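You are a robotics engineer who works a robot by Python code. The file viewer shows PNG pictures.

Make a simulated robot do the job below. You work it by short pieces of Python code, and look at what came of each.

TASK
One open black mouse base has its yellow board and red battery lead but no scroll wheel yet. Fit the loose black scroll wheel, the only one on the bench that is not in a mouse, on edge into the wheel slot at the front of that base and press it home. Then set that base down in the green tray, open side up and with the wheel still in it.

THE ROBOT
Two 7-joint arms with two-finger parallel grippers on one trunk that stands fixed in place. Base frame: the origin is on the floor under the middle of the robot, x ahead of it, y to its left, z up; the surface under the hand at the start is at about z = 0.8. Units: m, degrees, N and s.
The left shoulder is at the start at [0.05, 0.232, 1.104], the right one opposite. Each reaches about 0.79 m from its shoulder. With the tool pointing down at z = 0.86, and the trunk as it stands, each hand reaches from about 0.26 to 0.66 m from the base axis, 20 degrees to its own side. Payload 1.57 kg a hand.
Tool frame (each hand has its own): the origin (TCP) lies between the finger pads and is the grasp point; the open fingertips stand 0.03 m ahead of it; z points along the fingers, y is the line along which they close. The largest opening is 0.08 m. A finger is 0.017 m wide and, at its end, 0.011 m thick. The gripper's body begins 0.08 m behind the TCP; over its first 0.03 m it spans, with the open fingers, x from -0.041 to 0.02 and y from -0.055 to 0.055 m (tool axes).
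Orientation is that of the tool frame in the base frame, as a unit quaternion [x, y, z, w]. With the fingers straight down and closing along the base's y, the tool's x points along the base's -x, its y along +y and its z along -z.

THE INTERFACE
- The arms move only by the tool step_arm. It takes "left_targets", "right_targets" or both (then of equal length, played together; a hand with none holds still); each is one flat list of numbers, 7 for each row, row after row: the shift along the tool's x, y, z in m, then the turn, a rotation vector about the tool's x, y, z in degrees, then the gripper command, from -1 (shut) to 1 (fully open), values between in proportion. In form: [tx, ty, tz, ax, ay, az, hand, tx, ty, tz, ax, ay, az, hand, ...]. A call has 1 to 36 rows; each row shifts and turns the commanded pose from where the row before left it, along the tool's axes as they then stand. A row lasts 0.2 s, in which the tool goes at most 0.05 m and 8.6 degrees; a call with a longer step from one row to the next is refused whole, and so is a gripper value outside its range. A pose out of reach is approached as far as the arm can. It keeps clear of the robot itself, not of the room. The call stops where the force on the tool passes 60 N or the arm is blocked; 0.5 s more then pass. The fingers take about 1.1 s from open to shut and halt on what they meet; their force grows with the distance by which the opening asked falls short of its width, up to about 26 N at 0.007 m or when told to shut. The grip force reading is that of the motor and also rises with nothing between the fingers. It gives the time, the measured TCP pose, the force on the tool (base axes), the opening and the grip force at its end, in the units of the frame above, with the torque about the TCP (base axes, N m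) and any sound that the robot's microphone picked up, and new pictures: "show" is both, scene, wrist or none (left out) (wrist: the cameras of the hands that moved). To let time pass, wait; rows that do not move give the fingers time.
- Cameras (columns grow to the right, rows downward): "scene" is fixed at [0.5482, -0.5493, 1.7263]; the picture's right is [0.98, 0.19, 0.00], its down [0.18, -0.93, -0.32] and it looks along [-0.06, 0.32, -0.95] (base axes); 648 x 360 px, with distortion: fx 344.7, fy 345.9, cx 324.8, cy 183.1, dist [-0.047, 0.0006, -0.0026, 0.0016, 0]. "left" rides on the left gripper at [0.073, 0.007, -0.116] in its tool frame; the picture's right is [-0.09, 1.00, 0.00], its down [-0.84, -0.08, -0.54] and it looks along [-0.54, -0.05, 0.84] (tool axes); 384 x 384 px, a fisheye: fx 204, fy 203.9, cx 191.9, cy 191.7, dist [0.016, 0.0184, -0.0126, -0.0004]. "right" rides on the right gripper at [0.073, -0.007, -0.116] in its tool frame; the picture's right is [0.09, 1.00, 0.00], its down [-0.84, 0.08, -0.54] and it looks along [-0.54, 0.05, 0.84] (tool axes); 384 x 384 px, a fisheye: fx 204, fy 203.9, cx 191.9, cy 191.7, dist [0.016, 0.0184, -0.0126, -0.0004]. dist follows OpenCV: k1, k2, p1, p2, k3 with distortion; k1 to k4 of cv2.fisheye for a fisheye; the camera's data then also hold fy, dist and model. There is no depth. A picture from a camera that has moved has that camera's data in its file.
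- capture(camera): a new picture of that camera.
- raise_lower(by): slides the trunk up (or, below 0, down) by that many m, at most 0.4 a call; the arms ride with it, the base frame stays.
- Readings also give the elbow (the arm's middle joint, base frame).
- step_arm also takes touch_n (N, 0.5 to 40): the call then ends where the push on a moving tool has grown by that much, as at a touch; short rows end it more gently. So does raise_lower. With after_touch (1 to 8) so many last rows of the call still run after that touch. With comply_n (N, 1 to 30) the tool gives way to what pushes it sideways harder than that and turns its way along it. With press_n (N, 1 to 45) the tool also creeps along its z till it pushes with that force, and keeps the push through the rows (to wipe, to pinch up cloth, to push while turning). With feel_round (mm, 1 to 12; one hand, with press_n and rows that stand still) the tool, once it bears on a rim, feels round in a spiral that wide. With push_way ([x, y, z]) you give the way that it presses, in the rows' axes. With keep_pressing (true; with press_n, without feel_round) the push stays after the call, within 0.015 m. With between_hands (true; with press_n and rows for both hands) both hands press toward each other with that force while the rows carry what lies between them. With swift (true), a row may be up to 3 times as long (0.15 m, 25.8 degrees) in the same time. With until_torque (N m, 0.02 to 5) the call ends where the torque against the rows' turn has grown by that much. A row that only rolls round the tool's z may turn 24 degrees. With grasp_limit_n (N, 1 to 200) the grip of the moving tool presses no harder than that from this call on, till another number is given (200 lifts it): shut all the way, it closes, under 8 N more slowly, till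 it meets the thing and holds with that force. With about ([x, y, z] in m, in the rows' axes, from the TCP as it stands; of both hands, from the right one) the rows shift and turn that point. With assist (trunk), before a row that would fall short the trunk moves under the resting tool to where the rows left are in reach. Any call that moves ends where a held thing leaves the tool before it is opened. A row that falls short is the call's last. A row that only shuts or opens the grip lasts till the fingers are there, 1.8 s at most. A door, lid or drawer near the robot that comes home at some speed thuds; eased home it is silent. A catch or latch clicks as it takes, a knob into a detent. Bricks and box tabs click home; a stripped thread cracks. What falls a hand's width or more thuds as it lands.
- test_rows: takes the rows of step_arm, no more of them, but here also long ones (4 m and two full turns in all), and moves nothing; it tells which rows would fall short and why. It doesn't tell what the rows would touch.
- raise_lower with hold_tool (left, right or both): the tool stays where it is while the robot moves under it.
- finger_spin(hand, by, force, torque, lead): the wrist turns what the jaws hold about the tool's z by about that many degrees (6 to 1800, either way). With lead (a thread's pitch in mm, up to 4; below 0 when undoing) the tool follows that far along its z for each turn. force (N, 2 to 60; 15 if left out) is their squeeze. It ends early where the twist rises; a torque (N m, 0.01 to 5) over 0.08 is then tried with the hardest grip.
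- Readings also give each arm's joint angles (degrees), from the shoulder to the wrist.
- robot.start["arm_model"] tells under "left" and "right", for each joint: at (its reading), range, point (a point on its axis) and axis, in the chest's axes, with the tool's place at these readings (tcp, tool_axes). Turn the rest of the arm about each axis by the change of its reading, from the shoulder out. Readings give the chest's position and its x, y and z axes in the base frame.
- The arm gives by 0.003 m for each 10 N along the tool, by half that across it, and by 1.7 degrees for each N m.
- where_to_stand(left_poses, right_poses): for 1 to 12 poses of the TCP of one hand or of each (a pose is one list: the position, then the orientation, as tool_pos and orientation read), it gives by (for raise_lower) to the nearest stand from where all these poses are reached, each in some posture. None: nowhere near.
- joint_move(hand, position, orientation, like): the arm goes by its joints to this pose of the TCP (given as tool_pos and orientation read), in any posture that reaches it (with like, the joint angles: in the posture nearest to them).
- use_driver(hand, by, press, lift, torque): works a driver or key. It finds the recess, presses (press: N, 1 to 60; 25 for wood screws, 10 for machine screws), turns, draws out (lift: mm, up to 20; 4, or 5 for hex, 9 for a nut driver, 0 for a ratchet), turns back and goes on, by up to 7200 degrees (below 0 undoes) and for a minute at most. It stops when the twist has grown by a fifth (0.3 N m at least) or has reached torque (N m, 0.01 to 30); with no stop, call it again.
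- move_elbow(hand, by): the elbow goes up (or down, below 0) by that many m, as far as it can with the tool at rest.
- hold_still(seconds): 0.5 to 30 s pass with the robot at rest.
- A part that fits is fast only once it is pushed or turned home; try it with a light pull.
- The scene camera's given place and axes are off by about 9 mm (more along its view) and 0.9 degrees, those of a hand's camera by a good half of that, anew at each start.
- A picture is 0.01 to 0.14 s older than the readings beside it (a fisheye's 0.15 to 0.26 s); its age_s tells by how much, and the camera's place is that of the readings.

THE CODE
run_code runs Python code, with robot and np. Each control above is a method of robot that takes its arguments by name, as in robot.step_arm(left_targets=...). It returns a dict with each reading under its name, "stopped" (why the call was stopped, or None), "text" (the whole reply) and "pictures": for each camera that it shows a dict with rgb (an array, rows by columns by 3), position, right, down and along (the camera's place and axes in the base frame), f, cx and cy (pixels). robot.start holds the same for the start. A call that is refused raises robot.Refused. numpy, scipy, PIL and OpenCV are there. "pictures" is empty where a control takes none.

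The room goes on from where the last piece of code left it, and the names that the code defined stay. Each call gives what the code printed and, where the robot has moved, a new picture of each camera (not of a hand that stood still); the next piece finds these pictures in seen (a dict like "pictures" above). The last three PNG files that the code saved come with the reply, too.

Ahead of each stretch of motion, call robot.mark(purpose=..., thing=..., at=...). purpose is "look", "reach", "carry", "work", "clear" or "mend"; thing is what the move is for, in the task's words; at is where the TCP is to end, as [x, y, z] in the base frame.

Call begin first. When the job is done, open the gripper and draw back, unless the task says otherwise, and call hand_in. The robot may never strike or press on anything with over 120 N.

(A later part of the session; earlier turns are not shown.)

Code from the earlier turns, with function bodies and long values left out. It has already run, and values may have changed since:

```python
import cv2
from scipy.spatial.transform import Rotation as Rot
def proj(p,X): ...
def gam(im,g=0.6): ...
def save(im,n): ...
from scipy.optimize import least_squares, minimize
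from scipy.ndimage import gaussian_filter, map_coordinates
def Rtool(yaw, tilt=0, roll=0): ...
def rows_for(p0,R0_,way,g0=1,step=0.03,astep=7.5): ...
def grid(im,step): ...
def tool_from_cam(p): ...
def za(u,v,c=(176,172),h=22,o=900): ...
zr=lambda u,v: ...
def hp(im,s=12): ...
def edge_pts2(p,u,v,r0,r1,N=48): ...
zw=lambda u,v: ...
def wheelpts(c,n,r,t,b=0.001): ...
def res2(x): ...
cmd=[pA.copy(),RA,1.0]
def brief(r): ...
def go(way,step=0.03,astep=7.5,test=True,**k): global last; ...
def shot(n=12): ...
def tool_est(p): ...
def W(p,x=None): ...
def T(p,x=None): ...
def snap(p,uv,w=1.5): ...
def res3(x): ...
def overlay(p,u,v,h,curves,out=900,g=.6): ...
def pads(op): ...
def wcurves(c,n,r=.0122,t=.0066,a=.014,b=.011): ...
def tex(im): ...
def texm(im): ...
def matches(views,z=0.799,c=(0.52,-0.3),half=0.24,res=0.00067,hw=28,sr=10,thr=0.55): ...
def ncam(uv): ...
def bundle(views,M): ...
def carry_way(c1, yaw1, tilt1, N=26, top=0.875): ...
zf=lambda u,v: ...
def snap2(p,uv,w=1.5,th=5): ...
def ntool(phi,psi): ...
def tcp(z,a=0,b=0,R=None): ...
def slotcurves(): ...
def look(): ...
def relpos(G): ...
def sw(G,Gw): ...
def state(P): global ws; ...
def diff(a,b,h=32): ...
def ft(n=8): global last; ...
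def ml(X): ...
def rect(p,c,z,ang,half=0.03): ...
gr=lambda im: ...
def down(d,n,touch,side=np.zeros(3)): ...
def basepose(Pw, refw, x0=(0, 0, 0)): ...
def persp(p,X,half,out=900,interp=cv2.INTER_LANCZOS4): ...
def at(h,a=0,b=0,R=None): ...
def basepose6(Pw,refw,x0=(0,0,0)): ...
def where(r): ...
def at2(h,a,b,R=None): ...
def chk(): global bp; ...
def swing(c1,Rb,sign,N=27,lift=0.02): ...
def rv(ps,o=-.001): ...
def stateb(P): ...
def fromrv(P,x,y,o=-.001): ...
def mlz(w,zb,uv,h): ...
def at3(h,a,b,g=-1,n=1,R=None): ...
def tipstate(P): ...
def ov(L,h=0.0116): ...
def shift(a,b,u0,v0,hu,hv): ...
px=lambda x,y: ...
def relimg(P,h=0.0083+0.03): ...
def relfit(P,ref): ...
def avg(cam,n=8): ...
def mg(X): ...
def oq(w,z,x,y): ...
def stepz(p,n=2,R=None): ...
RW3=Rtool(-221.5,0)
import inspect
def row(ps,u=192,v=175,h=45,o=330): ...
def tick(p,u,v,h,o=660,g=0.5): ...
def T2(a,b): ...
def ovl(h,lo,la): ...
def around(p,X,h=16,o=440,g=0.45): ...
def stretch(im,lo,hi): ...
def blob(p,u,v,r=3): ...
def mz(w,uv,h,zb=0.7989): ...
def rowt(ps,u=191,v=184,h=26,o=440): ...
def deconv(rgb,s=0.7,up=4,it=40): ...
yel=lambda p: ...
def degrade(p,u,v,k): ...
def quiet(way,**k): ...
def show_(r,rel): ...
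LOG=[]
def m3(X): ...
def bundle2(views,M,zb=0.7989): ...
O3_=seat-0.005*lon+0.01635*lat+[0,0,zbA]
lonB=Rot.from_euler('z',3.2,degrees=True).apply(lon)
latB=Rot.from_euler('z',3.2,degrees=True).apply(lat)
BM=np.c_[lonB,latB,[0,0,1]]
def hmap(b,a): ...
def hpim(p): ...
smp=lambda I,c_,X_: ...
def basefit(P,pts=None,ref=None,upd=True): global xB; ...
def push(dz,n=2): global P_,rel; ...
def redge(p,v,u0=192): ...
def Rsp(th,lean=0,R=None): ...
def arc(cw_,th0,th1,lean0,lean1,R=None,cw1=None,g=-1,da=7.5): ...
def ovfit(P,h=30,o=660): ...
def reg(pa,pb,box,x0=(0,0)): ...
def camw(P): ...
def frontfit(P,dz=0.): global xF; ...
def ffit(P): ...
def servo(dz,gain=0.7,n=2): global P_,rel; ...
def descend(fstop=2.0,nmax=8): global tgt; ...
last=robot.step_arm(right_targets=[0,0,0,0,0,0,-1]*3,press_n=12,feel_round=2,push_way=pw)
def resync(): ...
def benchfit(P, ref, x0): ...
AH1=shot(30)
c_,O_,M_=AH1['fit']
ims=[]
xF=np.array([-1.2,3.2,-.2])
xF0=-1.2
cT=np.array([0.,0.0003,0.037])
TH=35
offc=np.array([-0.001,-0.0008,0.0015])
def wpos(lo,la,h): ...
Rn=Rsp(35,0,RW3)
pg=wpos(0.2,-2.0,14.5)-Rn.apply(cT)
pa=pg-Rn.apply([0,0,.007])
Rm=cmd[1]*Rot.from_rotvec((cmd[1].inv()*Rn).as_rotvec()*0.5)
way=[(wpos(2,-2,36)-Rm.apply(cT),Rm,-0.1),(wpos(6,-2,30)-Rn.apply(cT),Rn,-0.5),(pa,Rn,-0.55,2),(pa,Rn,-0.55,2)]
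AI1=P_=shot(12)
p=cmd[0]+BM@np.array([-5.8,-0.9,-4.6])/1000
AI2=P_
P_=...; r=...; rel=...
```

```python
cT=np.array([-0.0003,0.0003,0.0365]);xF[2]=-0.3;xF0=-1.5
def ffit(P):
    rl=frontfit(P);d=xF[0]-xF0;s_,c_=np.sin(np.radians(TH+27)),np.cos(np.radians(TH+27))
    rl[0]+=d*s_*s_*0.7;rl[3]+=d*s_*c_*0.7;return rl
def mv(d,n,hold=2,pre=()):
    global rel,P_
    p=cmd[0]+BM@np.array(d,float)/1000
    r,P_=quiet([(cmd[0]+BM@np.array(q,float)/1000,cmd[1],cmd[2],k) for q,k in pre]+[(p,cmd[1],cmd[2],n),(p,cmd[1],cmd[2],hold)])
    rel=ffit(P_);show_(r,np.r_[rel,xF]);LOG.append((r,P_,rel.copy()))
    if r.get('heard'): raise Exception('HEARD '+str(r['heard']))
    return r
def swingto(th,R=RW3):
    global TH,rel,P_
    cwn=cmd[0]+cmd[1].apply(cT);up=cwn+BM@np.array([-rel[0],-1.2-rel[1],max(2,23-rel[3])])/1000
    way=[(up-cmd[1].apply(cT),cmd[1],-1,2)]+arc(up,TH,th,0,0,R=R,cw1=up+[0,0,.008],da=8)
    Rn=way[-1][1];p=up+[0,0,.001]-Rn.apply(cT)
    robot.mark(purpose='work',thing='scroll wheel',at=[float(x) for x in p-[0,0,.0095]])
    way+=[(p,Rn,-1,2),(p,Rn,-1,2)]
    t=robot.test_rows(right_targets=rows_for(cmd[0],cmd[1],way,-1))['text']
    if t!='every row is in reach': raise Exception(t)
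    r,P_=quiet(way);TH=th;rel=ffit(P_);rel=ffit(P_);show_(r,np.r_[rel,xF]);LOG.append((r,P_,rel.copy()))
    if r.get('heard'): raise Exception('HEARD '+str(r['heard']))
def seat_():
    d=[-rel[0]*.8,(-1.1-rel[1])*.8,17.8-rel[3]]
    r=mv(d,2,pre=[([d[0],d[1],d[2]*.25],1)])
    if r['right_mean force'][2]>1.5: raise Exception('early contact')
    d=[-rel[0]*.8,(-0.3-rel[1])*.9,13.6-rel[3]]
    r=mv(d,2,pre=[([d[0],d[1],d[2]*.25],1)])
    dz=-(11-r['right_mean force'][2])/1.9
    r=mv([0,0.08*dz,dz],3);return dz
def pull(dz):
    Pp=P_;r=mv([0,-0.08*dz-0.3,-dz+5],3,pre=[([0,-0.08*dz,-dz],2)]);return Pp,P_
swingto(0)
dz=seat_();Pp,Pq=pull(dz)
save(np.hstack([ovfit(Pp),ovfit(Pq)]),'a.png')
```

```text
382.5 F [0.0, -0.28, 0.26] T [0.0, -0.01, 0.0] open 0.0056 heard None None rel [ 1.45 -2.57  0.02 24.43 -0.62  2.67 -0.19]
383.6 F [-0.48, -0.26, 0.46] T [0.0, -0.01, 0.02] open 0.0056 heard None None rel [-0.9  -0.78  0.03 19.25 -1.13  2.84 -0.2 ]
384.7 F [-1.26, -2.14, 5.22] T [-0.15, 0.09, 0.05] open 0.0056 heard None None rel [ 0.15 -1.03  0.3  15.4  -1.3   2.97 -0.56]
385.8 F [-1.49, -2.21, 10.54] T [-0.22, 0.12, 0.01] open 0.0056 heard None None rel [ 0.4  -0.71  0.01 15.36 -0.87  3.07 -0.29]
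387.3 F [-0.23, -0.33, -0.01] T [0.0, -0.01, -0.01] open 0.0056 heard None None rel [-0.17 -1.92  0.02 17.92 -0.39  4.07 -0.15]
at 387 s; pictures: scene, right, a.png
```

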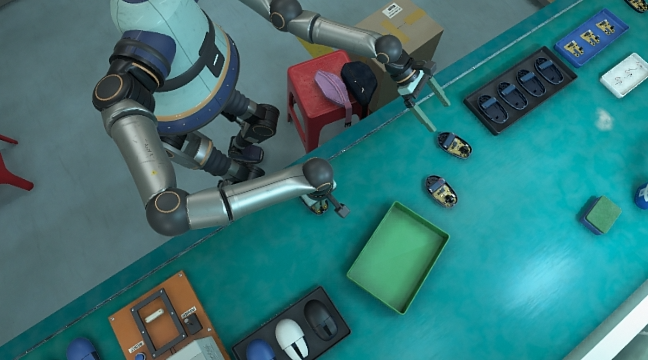

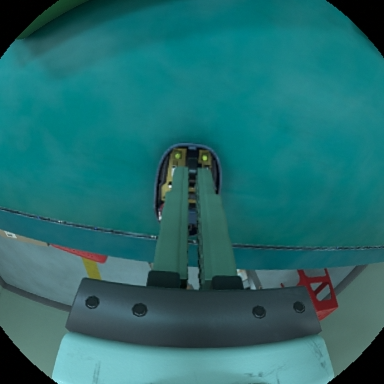

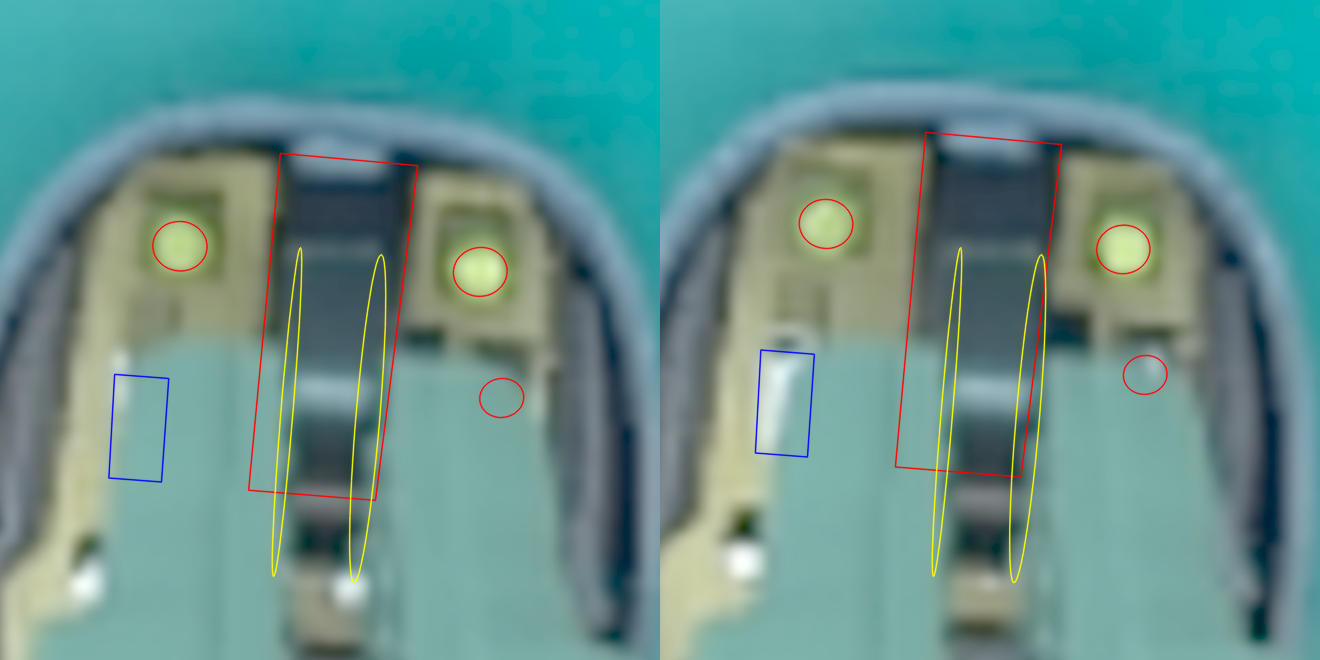

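```python
xF0=-0.9
swingto(-30)
save(ovfit(P_),'b.png')
dz=seat_();Pp,Pq=pull(dz)
save(np.hstack([ovfit(Pp),ovfit(Pq)]),'a.png')
```

```text
389.4 F [0.04, 0.24, 0.46] T [0.03, -0.01, -0.02] open 0.0056 heard None None rel [-0.57 -0.6  -0.43 24.02 -0.6   3.16  0.18]
390.5 F [-0.15, -0.09, -0.07] T [-0.02, -0.01, 0.0] open 0.0056 heard None None rel [-0.4  -0.44 -0.76 18.09 -1.14  3.69  0.61]
391.6 F [-0.32, -0.14, 2.31] T [-0.06, -0.01, -0.01] open 0.0056 heard None None rel [-0.27 -0.68 -1.18 14.52 -0.13  3.99  1.05]
392.7 F [-2.41, -1.35, 11.76] T [-0.28, -0.05, -0.07] open 0.0056 heard None None rel [-0.22 -0.64 -1.44 14.72 -0.24  4.32  1.12]
394.2 F [-0.43, 0.08, 0.15] T [0.0, 0.01, 0.01] open 0.0056 heard None None rel [-0.5  -0.26 -1.25 18.95 -0.22  3.57  1.08]
at 394 s; pictures: scene, right, b.png, a.png
```

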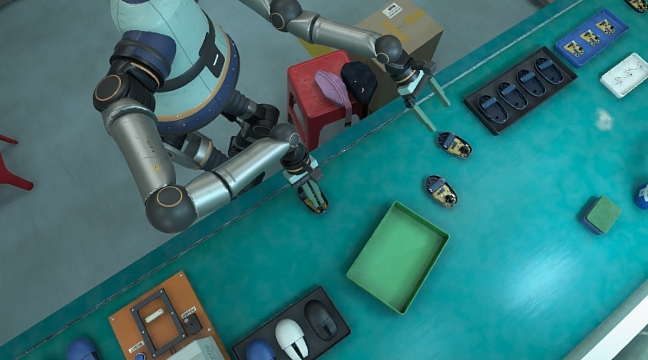

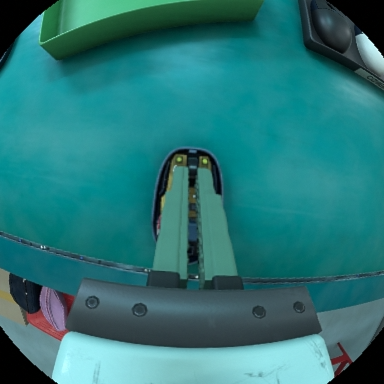

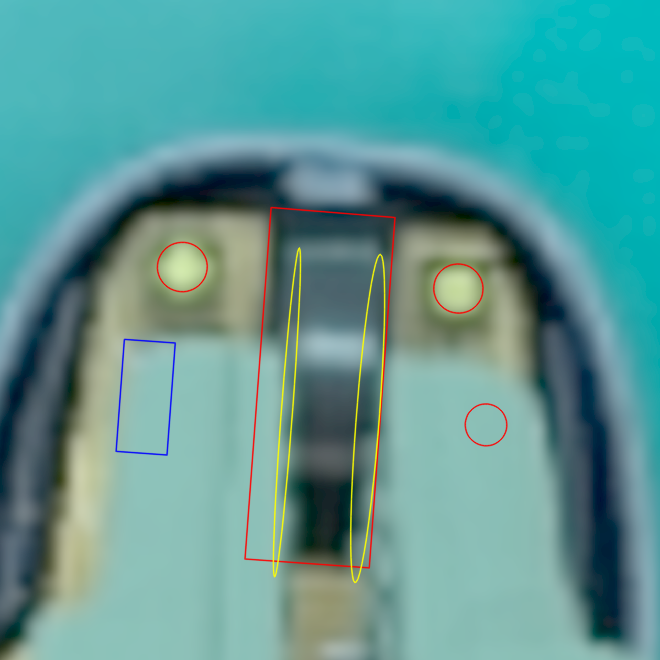

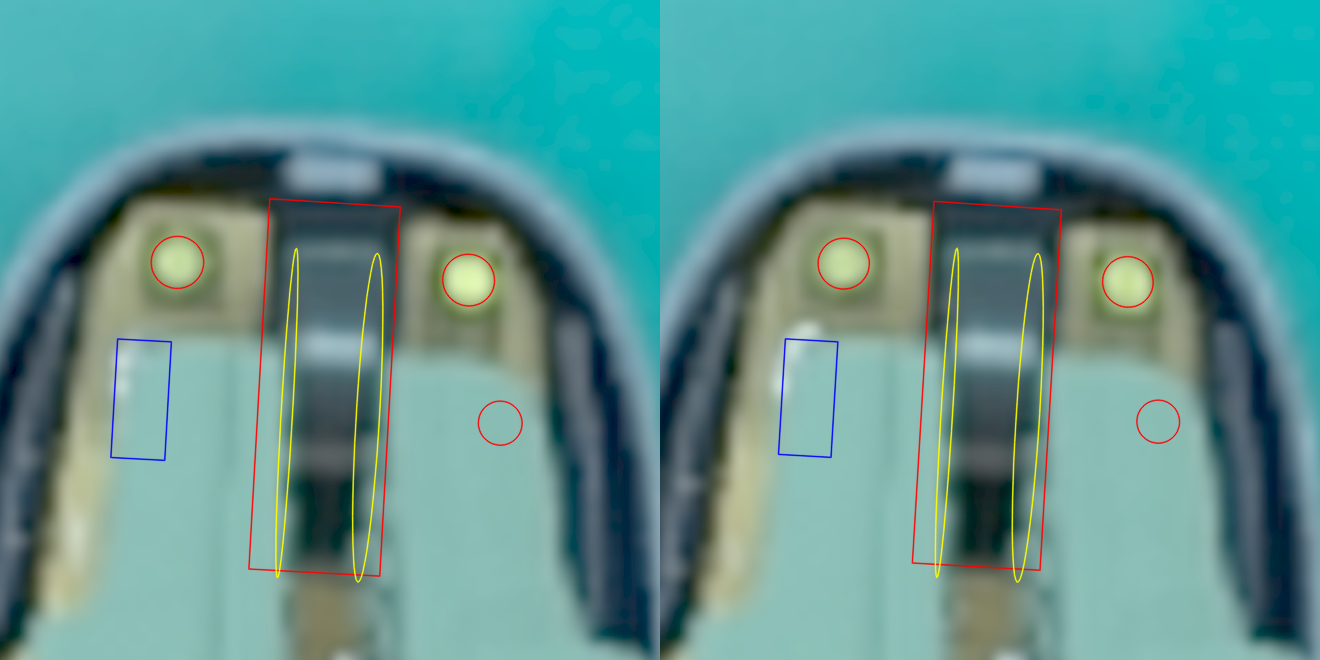

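```python
def rebase(x):
    global O3_,BM,lonB,latB,xF,xF0,RB
    O3_=O3_+BM@np.array([x[0],x[1],0])/1000;BM=Rot.from_euler('z',x[2],degrees=True).as_matrix()@BM;lonB,latB=BM[:,0].copy(),BM[:,1].copy()
    xF=np.zeros(3);xF0=0.;RB=Rtool(np.degrees(np.arctan2(lonB[1],lonB[0]))-180,0);print('base',O3_,np.degrees(np.arctan2(lonB[1],lonB[0])))
rebase([-0.4,3.9,1.1])
swingto(-58,RB);print(last['right_joint angles'])
save(ovfit(P_),'b.png')
```

```text
base [ 0.4842 -0.3023  0.7989] -40.2
396.4 F [0.11, 0.06, -0.15] T [0.02, 0.03, -0.01] open 0.0056 heard None None rel [-0.06 -2.69  2.12 22.53  0.04  0.24 -2.03]
[95.4, 38.4, -130.3, 121.4, -150.3, 97.3, 137.6]
at 396 s; pictures: scene, right, b.png
```

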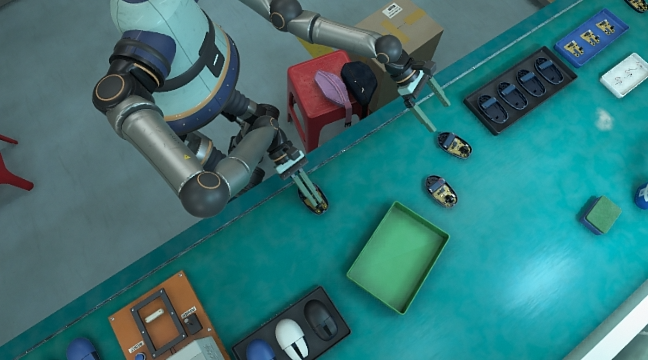

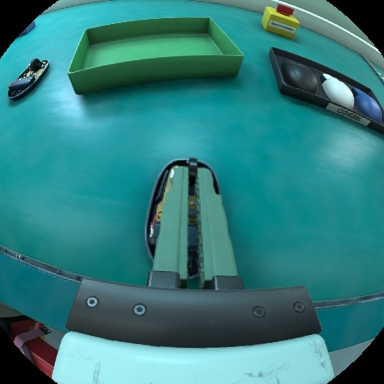

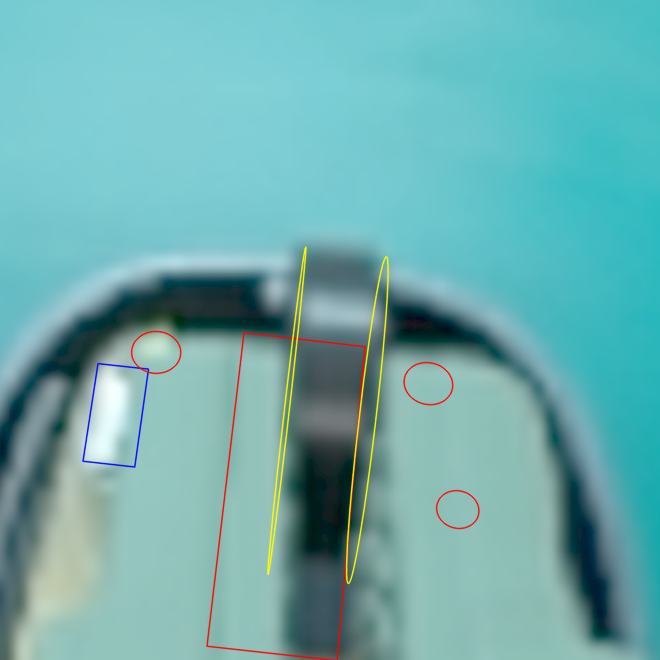

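```python
xF[2]=0
d=[0,1.5,17.0-rel[3]]
r=mv(d,2,pre=[([d[0],d[1],d[2]*.25],1)])
save(ovfit(P_),'b.png')
if r['right_mean force'][2]<1.5:
    d=[np.clip(-rel[0]*.7,-.8,.8),np.clip((-0.3-rel[1])*.9,-1,1.5),13.6-rel[3]]
    r=mv(d,2,pre=[([d[0],d[1],d[2]*.25],1)])
    dz=-(11-r['right_mean force'][2])/1.9
    r=mv([0,0.05*dz,dz],3)
    Pp,Pq=pull(dz)
    save(np.hstack([ovfit(Pp),ovfit(Pq)]),'a.png')
```

```text
397.5 F [-0.61, -0.21, 4.04] T [-0.04, -0.1, -0.06] open 0.0056 heard None None rel [-1.38  0.1   0.78 20.9   1.44 -0.34 -0.68]
at 398 s; pictures: scene, b.png
```

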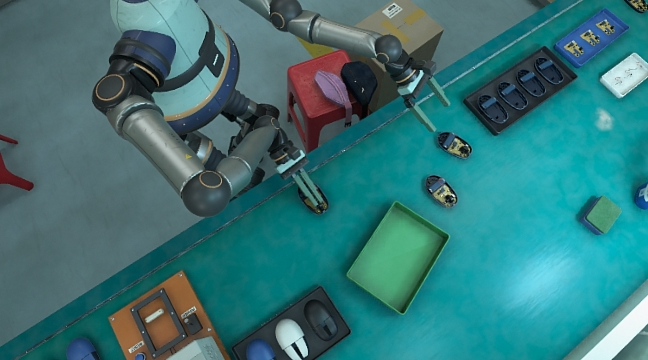

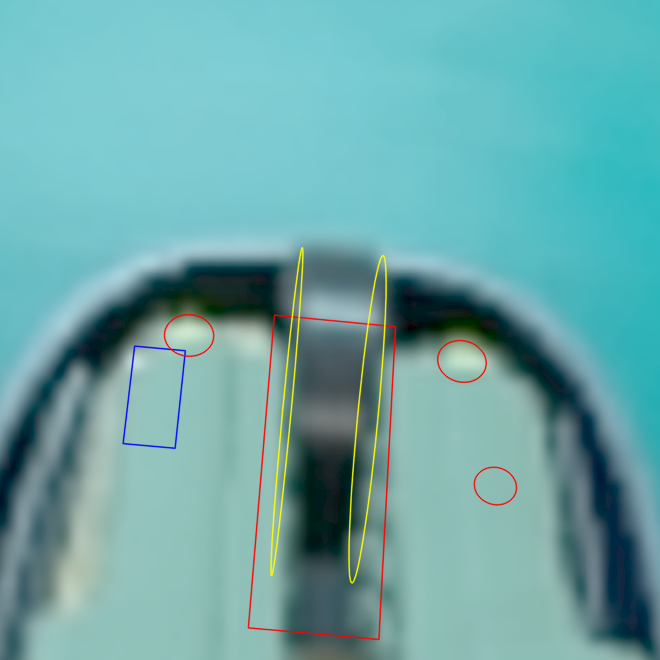

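```python
r=mv([0.5,-1.3,0.3],2,pre=[([0,-0.2,3.5],1),([0.5,-1.3,3.5],1)])
save(ovfit(P_),'b.png')
def finish_():
    d=[np.clip(-rel[0]*.7,-.8,.8),np.clip((-0.3-rel[1])*.8,-1,1.5),13.6-rel[3]]
    r=mv(d,2,pre=[([d[0],d[1],d[2]*.25],1)])
    dz=-(11-r['right_mean force'][2])/1.9
    r=mv([0,0.05*dz,dz],3);return dz
if r['right_mean force'][2]<1.5:
    dz=finish_();Pp,Pq=pull(dz)
    save(np.hstack([ovfit(Pp),ovfit(Pq)]),'a.png')
```

```text
398.8 F [-0.3, -1.12, 2.14] T [-0.05, -0.06, 0.03] open 0.0056 heard None None rel [-0.46 -1.5  -0.02 19.15  1.   -0.83  0.06]
at 399 s; pictures: scene, b.png
```

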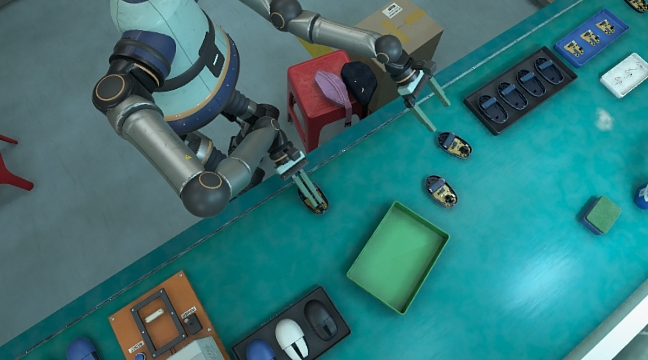

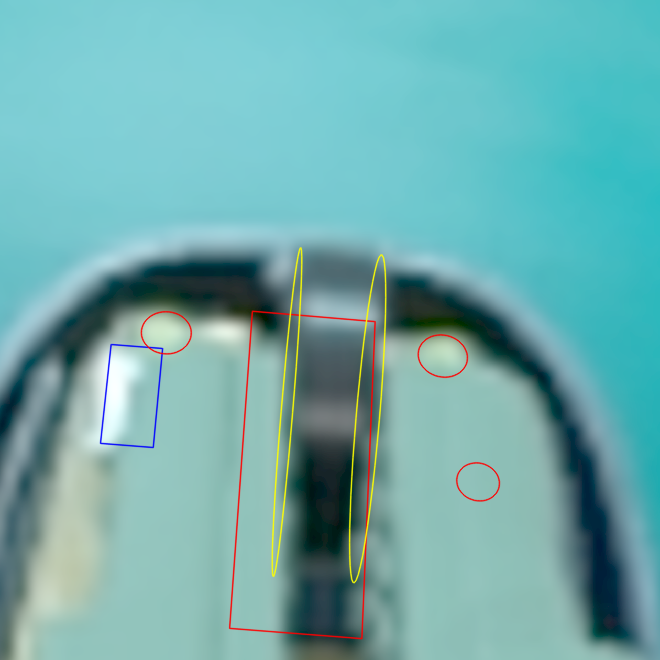

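```python
r=mv([-0.9,0.1,-0.8],2,pre=[([0,0,2.5],1),([-0.9,0,2.5],1)])
save(ovfit(P_),'b.png')
```

```text
400.1 F [-0.01, -0.47, 0.66] T [-0.03, 0.02, -0.02] open 0.0056 heard None None rel [-0.64 -1.29  0.34 17.51 -0.99 -0.09 -0.22]
at 400 s; pictures: scene, b.png
```

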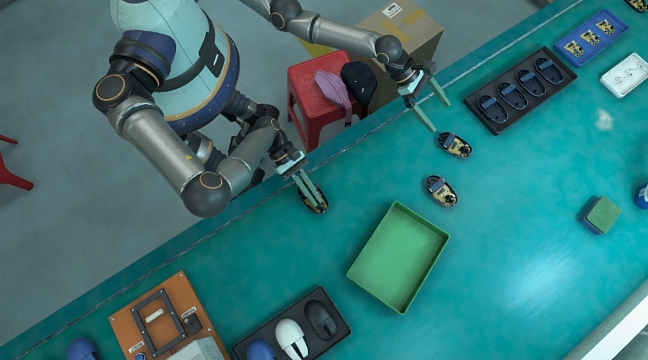

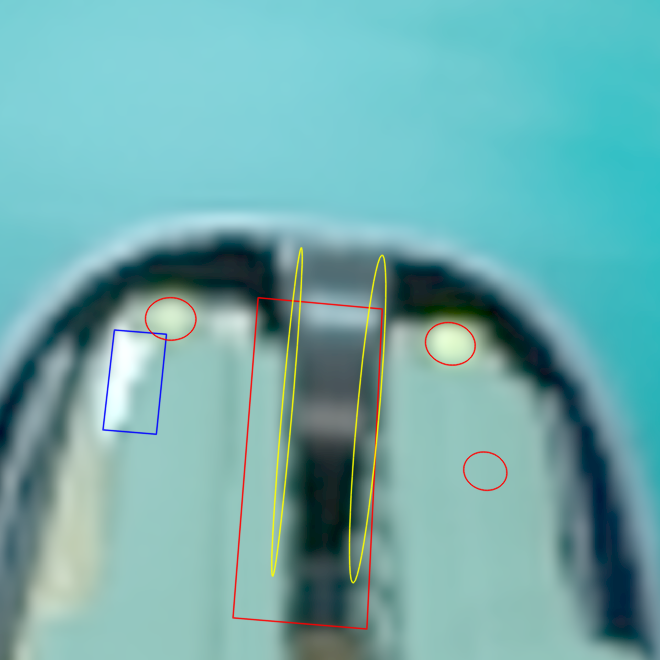

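```python
r=mv([0.2,0.6,-3.8],2,pre=[([0.2,0.5,-0.5],1)])
save(ovfit(P_),'b.png')
if rel[3]<16:
    dz=-(11-r['right_mean force'][2])/1.9
    r=mv([0,0.03*dz,dz],3)
    Pp,Pq=pull(dz)
    save(np.hstack([ovfit(Pp),ovfit(Pq)]),'a.png')
```

```text
401.2 F [-0.34, 0.22, 1.71] T [-0.03, -0.04, -0.03] open 0.0056 heard None None rel [ 0.22 -0.77 -4.7  15.44 -1.26 -0.26  4.75]
402.3 F [-1.98, -0.56, 12.83] T [-0.33, -0.21, -0.09] open 0.0056 heard None None rel [ 0.14 -0.45 -7.02 15.32 -1.18  0.6   7.04]
403.8 F [-0.13, 0.22, 0.25] T [-0.01, 0.03, -0.01] open 0.0056 heard None None rel [ 0.31 -1.24 -8.22 18.74 -0.93  0.14  8.36]
at 404 s; pictures: scene, b.png, a.png
```

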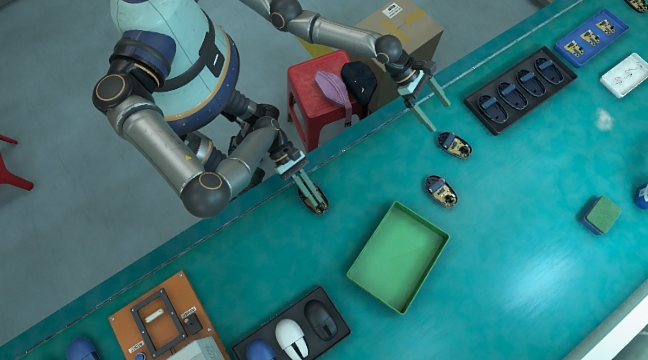

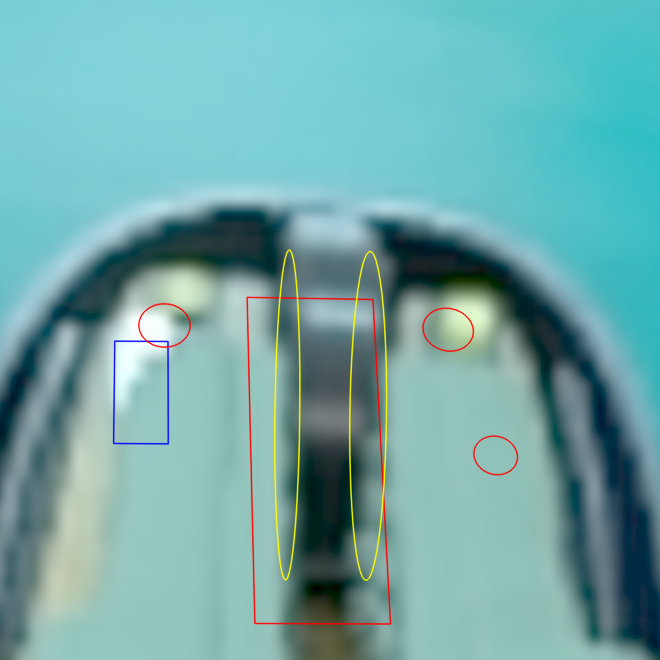

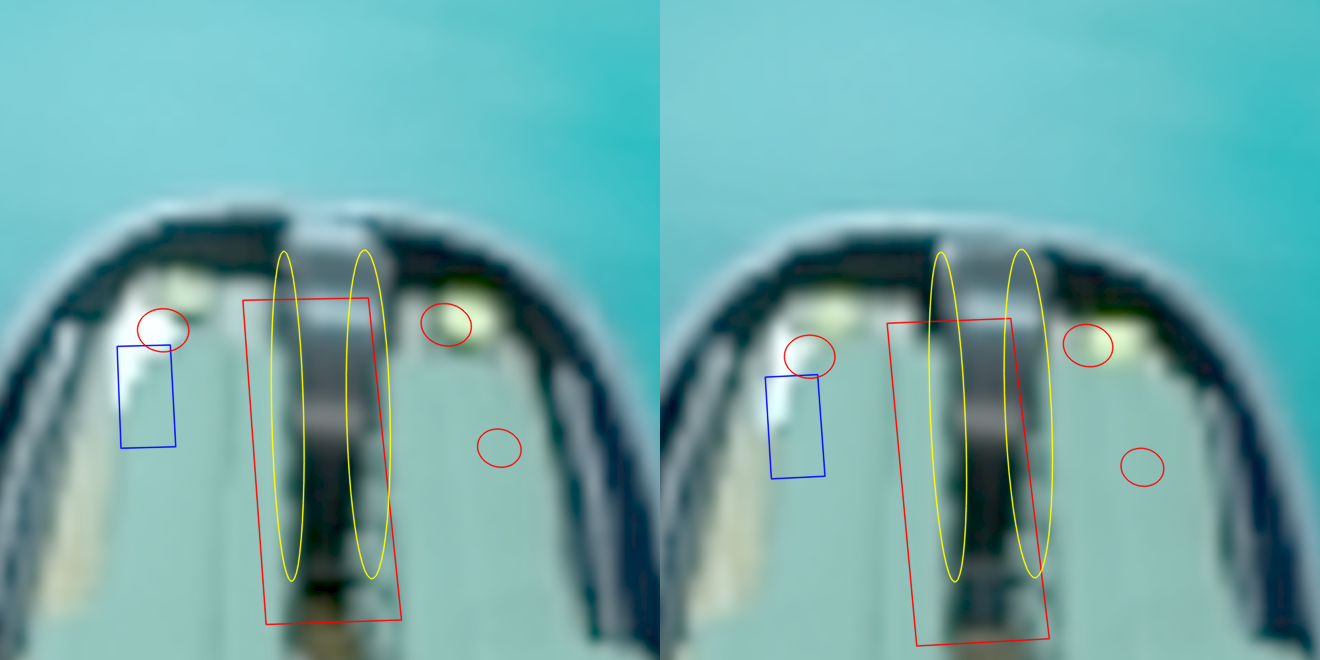

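```python
src=inspect.getsource(blob).replace("g=p['rgb'].astype(float)[...,1]","g=p['rgb'].astype(float)@[0,1,-0.75]");exec(src)
xF=np.array([-0.3,-0.3,0.]);rel=ffit(P_);rel=ffit(P_);print(rel,xF,ffit(Pp),xF)
def regrip(th):
    global TH,rel,P_,cT
    cwn=cmd[0]+cmd[1].apply(cT);R0_=cmd[1]
    robot.mark(purpose='mend',thing='scroll wheel',at=[float(x) for x in cwn-Rsp(th,0,RB).apply(cT)])
    back=np.array([0,0,.004]);up=np.array([0,0,.001])
    way=[(cmd[0],R0_,-0.55,1),(cmd[0]-R0_.apply(back)+up,R0_,-0.5,1)]
    n=int(np.ceil(abs(th-TH)/8.3))
    for k in range(1,n+1):
        Rk=Rsp(TH+(th-TH)*k/n,0,RB);way.append((cwn+up-Rk.apply(cT+back*1.6),Rk,-0.5,1))
    way.append(way[-1][:3]+(2,))
    t=robot.test_rows(right_targets=rows_for(cmd[0],cmd[1],way,cmd[2]))['text']
    if t!='every row is in reach': raise Exception(t)
    r,P_=quiet(way);TH=th;rel=ffit(P_);rel=ffit(P_);show_(r,np.r_[rel,xF]);LOG.append((r,P_,rel.copy()))
rel=ffit(Pq)
r=mv([-rel[0]*.5,(-0.9-rel[1])*.6,14.8-rel[3]],2);relput=rel.copy()
regrip(30)
save(np.hstack([tick(P_,192,165,30),ovfit(P_)]),'a.png')
```

```text
[-1.2251 -1.0053  0.1938 18.0951] [ 1.1699 -0.0195 -0.0818] [-1.4135 -0.2596 -0.0684 14.7142] [0.7832 0.4602 0.0747]
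404.7 F [-0.29, 0.54, 1.46] T [0.04, 0.01, 0.01] open 0.0056 heard None None rel [-0.51 -0.82  0.03 15.07  0.6  -0.33  0.07]
408.2 F [-0.44, -0.74, 0.19] T [0.02, 0.03, -0.01] open 0.0206 heard None None rel [ 2.09 -5.83 -5.09 21.52 -0.23  5.18  5.32]
at 408 s; pictures: scene, right, a.png
```

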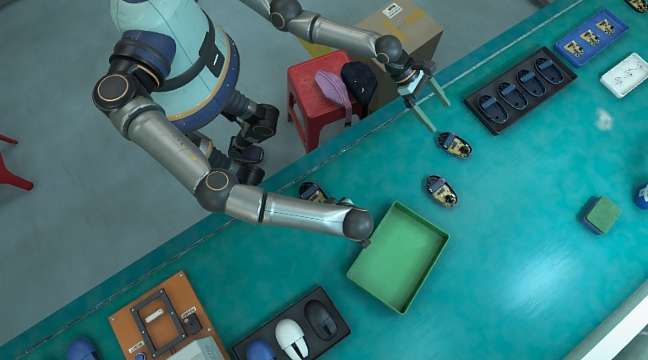

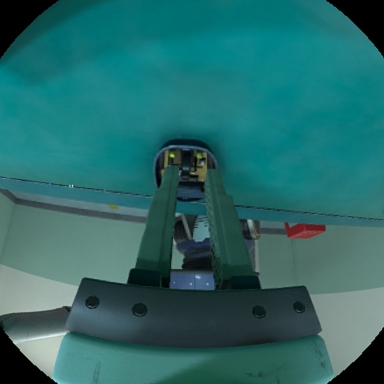

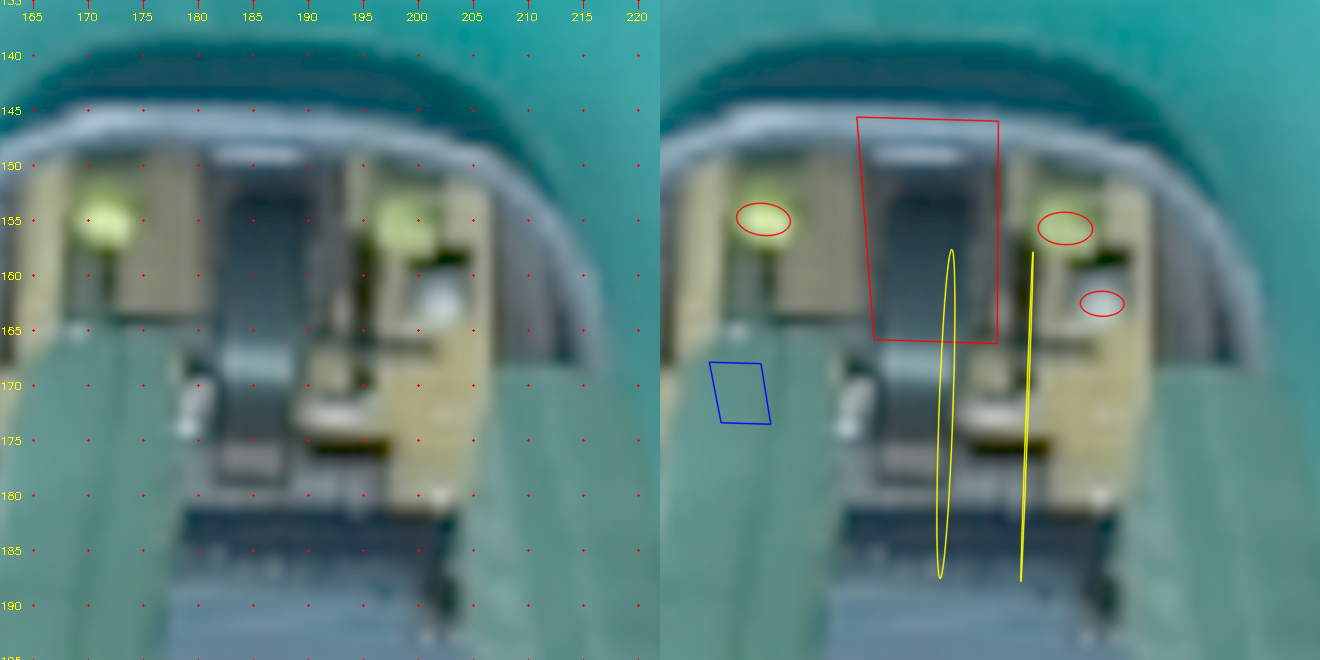

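```python
def pinch(lat_w=-0.8,depth=0.0372):
    global cT,rel,P_
    cwn=cmd[0]+cmd[1].apply(cT);Rn=Rsp(TH,0,RB)
    ct=cwn+BM@np.array([-rel[0],lat_w-rel[1],14.5-rel[3]])/1000;cT=np.array([0,0.0003,depth])
    p=ct-Rn.apply(cT)
    r,P_=quiet([(p-Rn.apply([0,0,.005]),Rn,-0.55,2),(p,Rn,-0.6,2),(p,Rn,-0.6,2)]);rel=ffit(P_);show_(r,np.r_[rel,xF]);Pa=P_
    p=p+BM@np.array([0,(lat_w-rel[1])*.7,0])/1000
    r,P_=quiet([(p,Rn,-0.6,1),(p,Rn,-1,1),(p,Rn,-1,2)]);rel=ffit(P_);show_(r,np.r_[rel,xF]);return Pa,P_
rebase([-0.2,5.2,4.0]);rel=ffit(P_);print(rel,xF);xF[2]=0
Pa,Pb=pinch()
save(np.hstack([ovfit(Pa),ovfit(Pb)]),'a.png')
```

```text
base [ 0.4874 -0.2982  0.7989] -36.2
[ 2.2236 -5.8821 -4.7547 21.5834] [-0.036   0.0425  0.9859]
409.5 F [-0.15, -0.21, -0.09] T [-0.01, 0.05, 0.01] open 0.0179 heard None None rel [ 0.67 -0.89 -0.14 14.66  2.08 -0.82  0.12]
410.6 F [0.1, 0.04, 0.13] T [0.01, 0.0, 0.01] open 0.0056 heard None None rel [ 1.2  -0.46 -1.   14.37  1.12 -1.33  0.97]
at 411 s; pictures: scene, right, a.png
```

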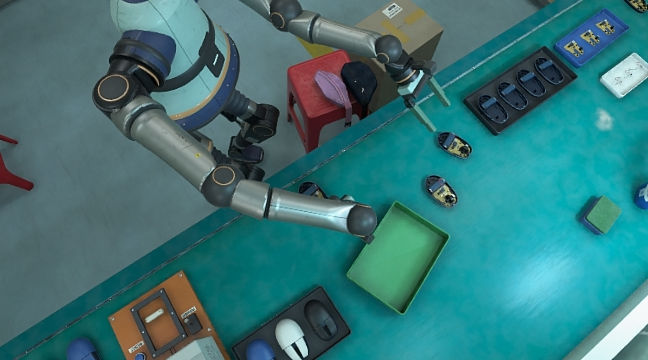

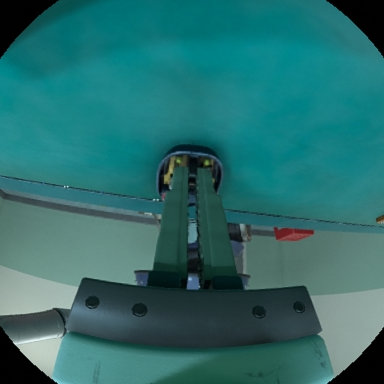

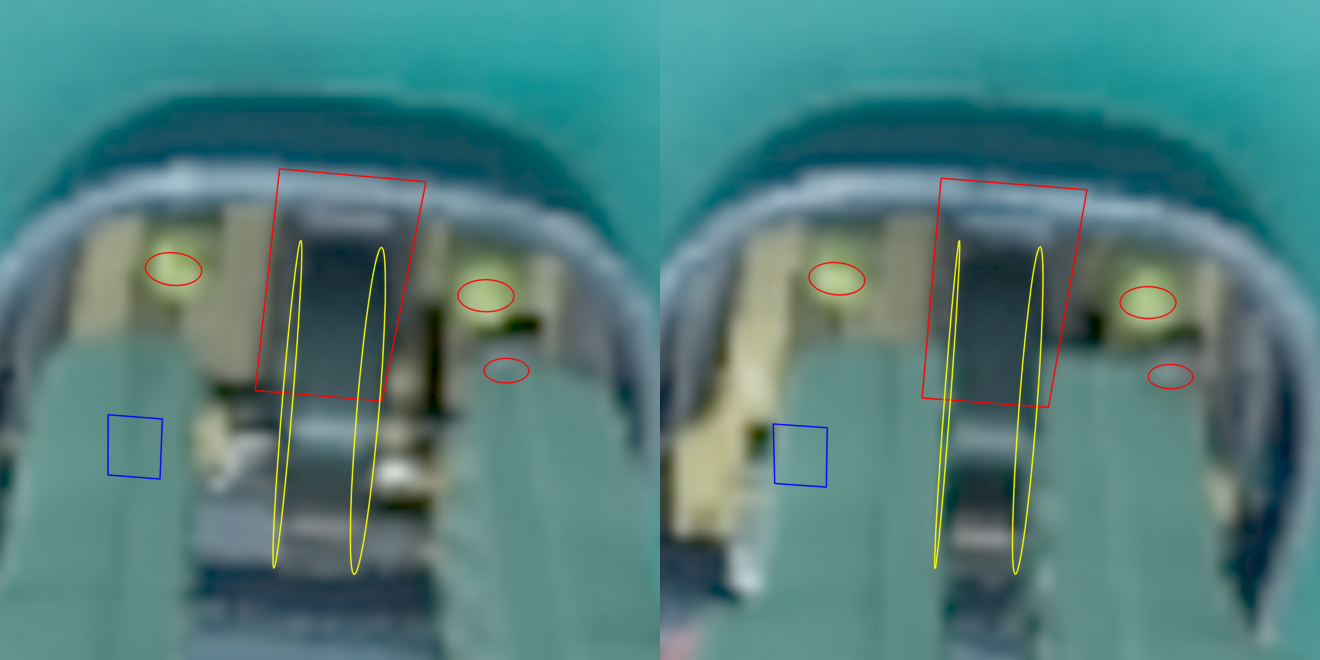

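```python
cT=np.array([-0.0002,0.0003,0.0372]);xF0=1.0;xF[2]=0.3
def sep(P):
    c_,O_,M_=P['fit'];u=[np.array(blob(P,*proj(c_,O_+M_@np.array([11,s*11.15,10.6])/1000)[0])) for s in(1,-1)];return np.r_[(u[0]+u[1])/2,np.linalg.norm(u[0]-u[1])]
def seat_():
    if abs(rel[0])>0.9 or abs(rel[1]+1.3)>0.9: mv([-rel[0]*.7,(-1.4-rel[1])*.6,22.3-rel[3]],2)
    d=[-rel[0]*.6,(-1.4-rel[1])*.6,16.6-rel[3]]
    r=mv(d,2,pre=[([d[0],d[1],d[2]*.15],1)])
    for k in range(2):
        if r['right_mean force'][2]>1.3 and rel[3]>16.6:
            d=[-np.sign(rel[0]+.3)*.8,0] if rel[3]<19.8 else [-rel[0]*.5,-1.2]
            up=r['right_mean force'][2]/2+1.3
            r=mv(d+[0],2,pre=[([0,0,up],1),(d+[up],1)])
    if r['right_mean force'][2]>1.3 and rel[3]>16.6: raise Exception('early contact')
    d=[np.clip(-rel[0]*.6,-.7,.7),np.clip((-0.4-rel[1])*.8,-1,1.3),13.4-rel[3]]
    r=mv(d,2,pre=[([d[0],d[1],0],1)])
    dz=-(11-r['right_mean force'][2])/2.0
    r=mv([0,0.08*dz,dz],3);return dz
def trial(th):
    swingto(th,RB);dz=seat_();Pp,Pq=pull(dz);a,b=sep(Pp),sep(Pq);print(th,'switches pressed',a.round(2),'pulled',b.round(2))
    held=abs(a[1]-b[1])<0.8 and abs(a[0]-b[0])<0.3 and (a[2]-b[2])<0.3
    return Pp,Pq,held
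ims=[]
for th in (0,-30):
    Pp,Pq,held=trial(th);ims.append(np.hstack([ovfit(Pp,o=440),ovfit(Pq,o=440)]));save(np.vstack(ims),'a.png')
    if held: print('HELD?');break
```

```text
412.7 F [0.12, 0.36, 0.06] T [0.01, -0.01, 0.03] open 0.0056 heard None None rel [-0.38 -1.13  0.11 24.14  1.   -0.65 -0.09]
414.0 F [-1.37, -0.55, 4.39] T [-0.12, 0.03, 0.02] open 0.0056 heard None None rel [-1.37 -1.91 -0.   17.25  0.72 -0.46  0.03]
415.4 F [0.25, 0.05, -0.12] T [0.03, 0.0, 0.0] open 0.0056 heard None None rel [ 0.48 -2.25  0.32 16.2   1.25 -0.22 -0.3 ]
416.5 F [-0.75, -0.03, 2.32] T [0.0, -0.01, -0.04] open 0.0056 heard None None rel [ 0.21 -0.34  0.27 14.44  1.97 -0.04 -0.23]
417.6 F [-1.84, -1.21, 10.03] T [0.0, 0.07, -0.02] open 0.0056 heard None None rel [ 0.19 -0.33  0.17 14.43  1.97 -0.04 -0.14]
419.1 F [0.13, 0.72, 0.14] T [0.02, 0.0, 0.02] open 0.0056 heard None None rel [-0.37 -0.41  0.31 18.35  0.39 -0.94 -0.27]
0 switches pressed [192.59 158.37  27.45] pulled [192.52 155.86  27.  ]
421.2 F [-0.36, 0.23, 0.14] T [0.02, -0.01, 0.03] open 0.0056 heard None None rel [-0.92 -1.19  0.27 24.96  0.47 -0.35 -0.17]
422.1 F [-0.39, 0.1, -0.35] T [0.01, -0.03, -0.01] open 0.0056 heard None None rel [-1.07 -1.12  0.2  22.47  1.6  -0.67 -0.06]
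423.2 F [-0.03, -0.18, -0.35] T [-0.01, 0.0, 0.01] open 0.0056 heard None None rel [-0.38 -1.92 -0.02 16.07  1.23 -0.87  0.09]
424.3 F [-0.88, -0.47, 2.07] T [0.02, 0.01, -0.04] open 0.0056 heard None None rel [ 0.46 -1.18  0.03 14.59  1.42 -0.72  0.02]
425.4 F [-2.88, -1.42, 10.43] T [-0.16, -0.02, -0.03] open 0.0056 heard None None rel [ 0.37 -1.14  0.02 14.58  1.   -0.51  0.05]
426.9 F [0.23, 0.34, -0.12] T [0.0, 0.01, -0.03] open 0.0056 heard None None rel [ 0.43 -0.8   0.24 18.15  1.55 -1.08 -0.15]
-30 switches pressed [191.08 159.83  26.27] pulled [191.32 160.28  26.1 ]
HELD?
at 427 s; pictures: scene, right, a.png
```

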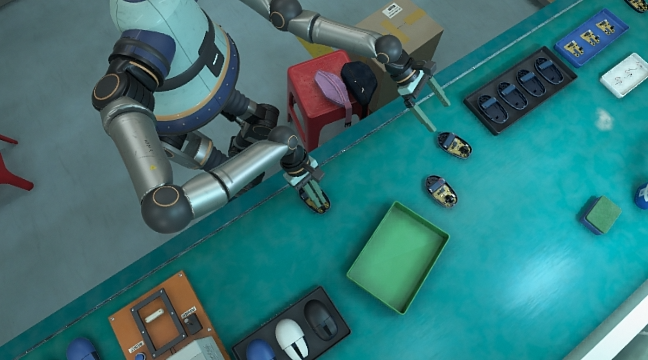

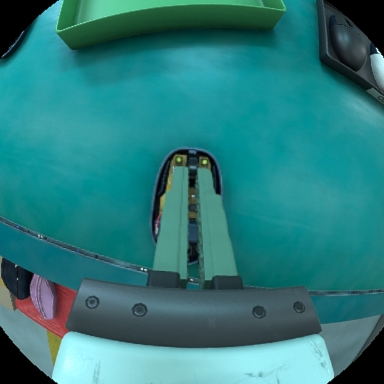

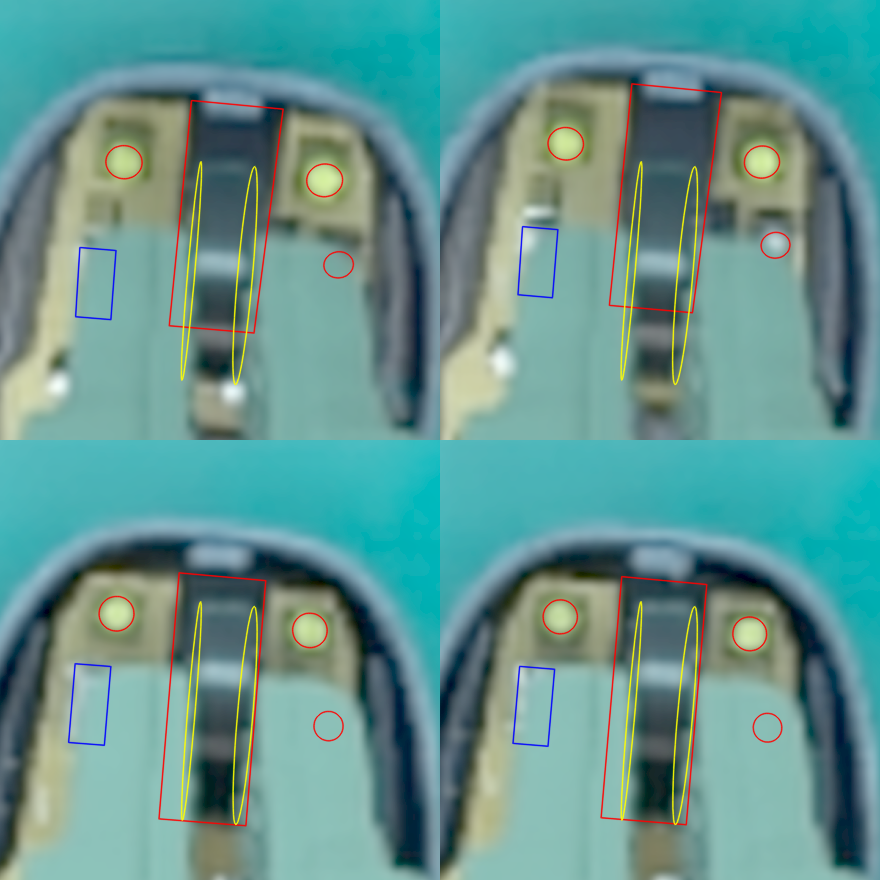

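```python
def simil(Pa,Pb):
    U,V=np.meshgrid(np.arange(155,230,.5),np.arange(140,195,.5));m=((V<163)&(abs(U-192.5)>6))|(U<169-(V-165)*.12)|(U>215+(V-165)*.05);U,V=U[m]-192,V[m]-170
    ia,ib=hpim(Pa),hpim(Pb);ra_=map_coordinates(ia,[V+170,U+192],order=3)
    f=lambda x: map_coordinates(ib,[V*(1+x[2]/100)+U*x[3]/57.3+x[1]+170,U*(1+x[2]/100)-V*x[3]/57.3+x[0]+192],order=3)-ra_
    return min((least_squares(f,[.01,v0,.01,.01],loss='soft_l1',f_scale=.1) for v0 in(-2,.01,2)),key=lambda r:r.cost).x.round(2)
print(simil(Pp,Pq))
```

```text
[ 0.23  0.35 -1.76  0.13]
at 427 s; pictures: none, as the robot has not moved
```

```python
def heldq(Pp,Pq):
    s=simil(Pp,Pq);print('base shift/scale in pull',s);return abs(s[2])<0.8 and abs(s[1])<0.8
def press_():
    d=[np.clip(-rel[0]*.6,-.7,.7),np.clip((-0.1-rel[1])*.9,-1,1.7),13.4-rel[3]]
    r=mv(d,2,pre=[([d[0],d[1],0],1)])
    dz=-(11-r['right_mean force'][2])/2.0
    r=mv([0,0.08*dz,dz],3);return dz
s_=inspect.getsource(seat_);exec(s_[:s_.index("    d=[np.clip(-rel[0]*.6,-.7,.7)")]+"    return press_()\n")
xF0=1.2
dz=press_();Pp,Pq=pull(dz);held=heldq(Pp,Pq);ims=[np.hstack([ovfit(Pp,o=440),ovfit(Pq,o=440)])];save(np.vstack(ims),'a.png')
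if not held:
    swingto(-58,RB);save(ovfit(P_),'b.png')
```

```text
428.0 F [0.05, -0.27, 1.6] T [-0.05, -0.05, 0.02] open 0.0056 heard None None rel [ 0.   -0.78  0.07 14.81  1.2  -0.22 -0.  ]
429.1 F [-3.05, -1.99, 12.12] T [-0.15, -0.06, -0.08] open 0.0055 heard None None rel [-0.21 -0.64 -0.17 14.94  1.38 -0.67  0.21]
430.6 F [0.26, 0.21, -0.32] T [0.0, -0.01, -0.01] open 0.0061 heard None None rel [ 0.75 -0.69  0.16 17.61  2.14  0.08 -0.06]
base shift/scale in pull [-0.18  0.94 -1.62 -0.13]
432.7 F [0.34, 0.27, -0.16] T [-0.01, 0.0, 0.02] open 0.0054 heard None None rel [-1.51 -1.94  0.03 22.94  4.06 -0.14  0.14]
at 433 s; pictures: scene, right, a.png, b.png
```

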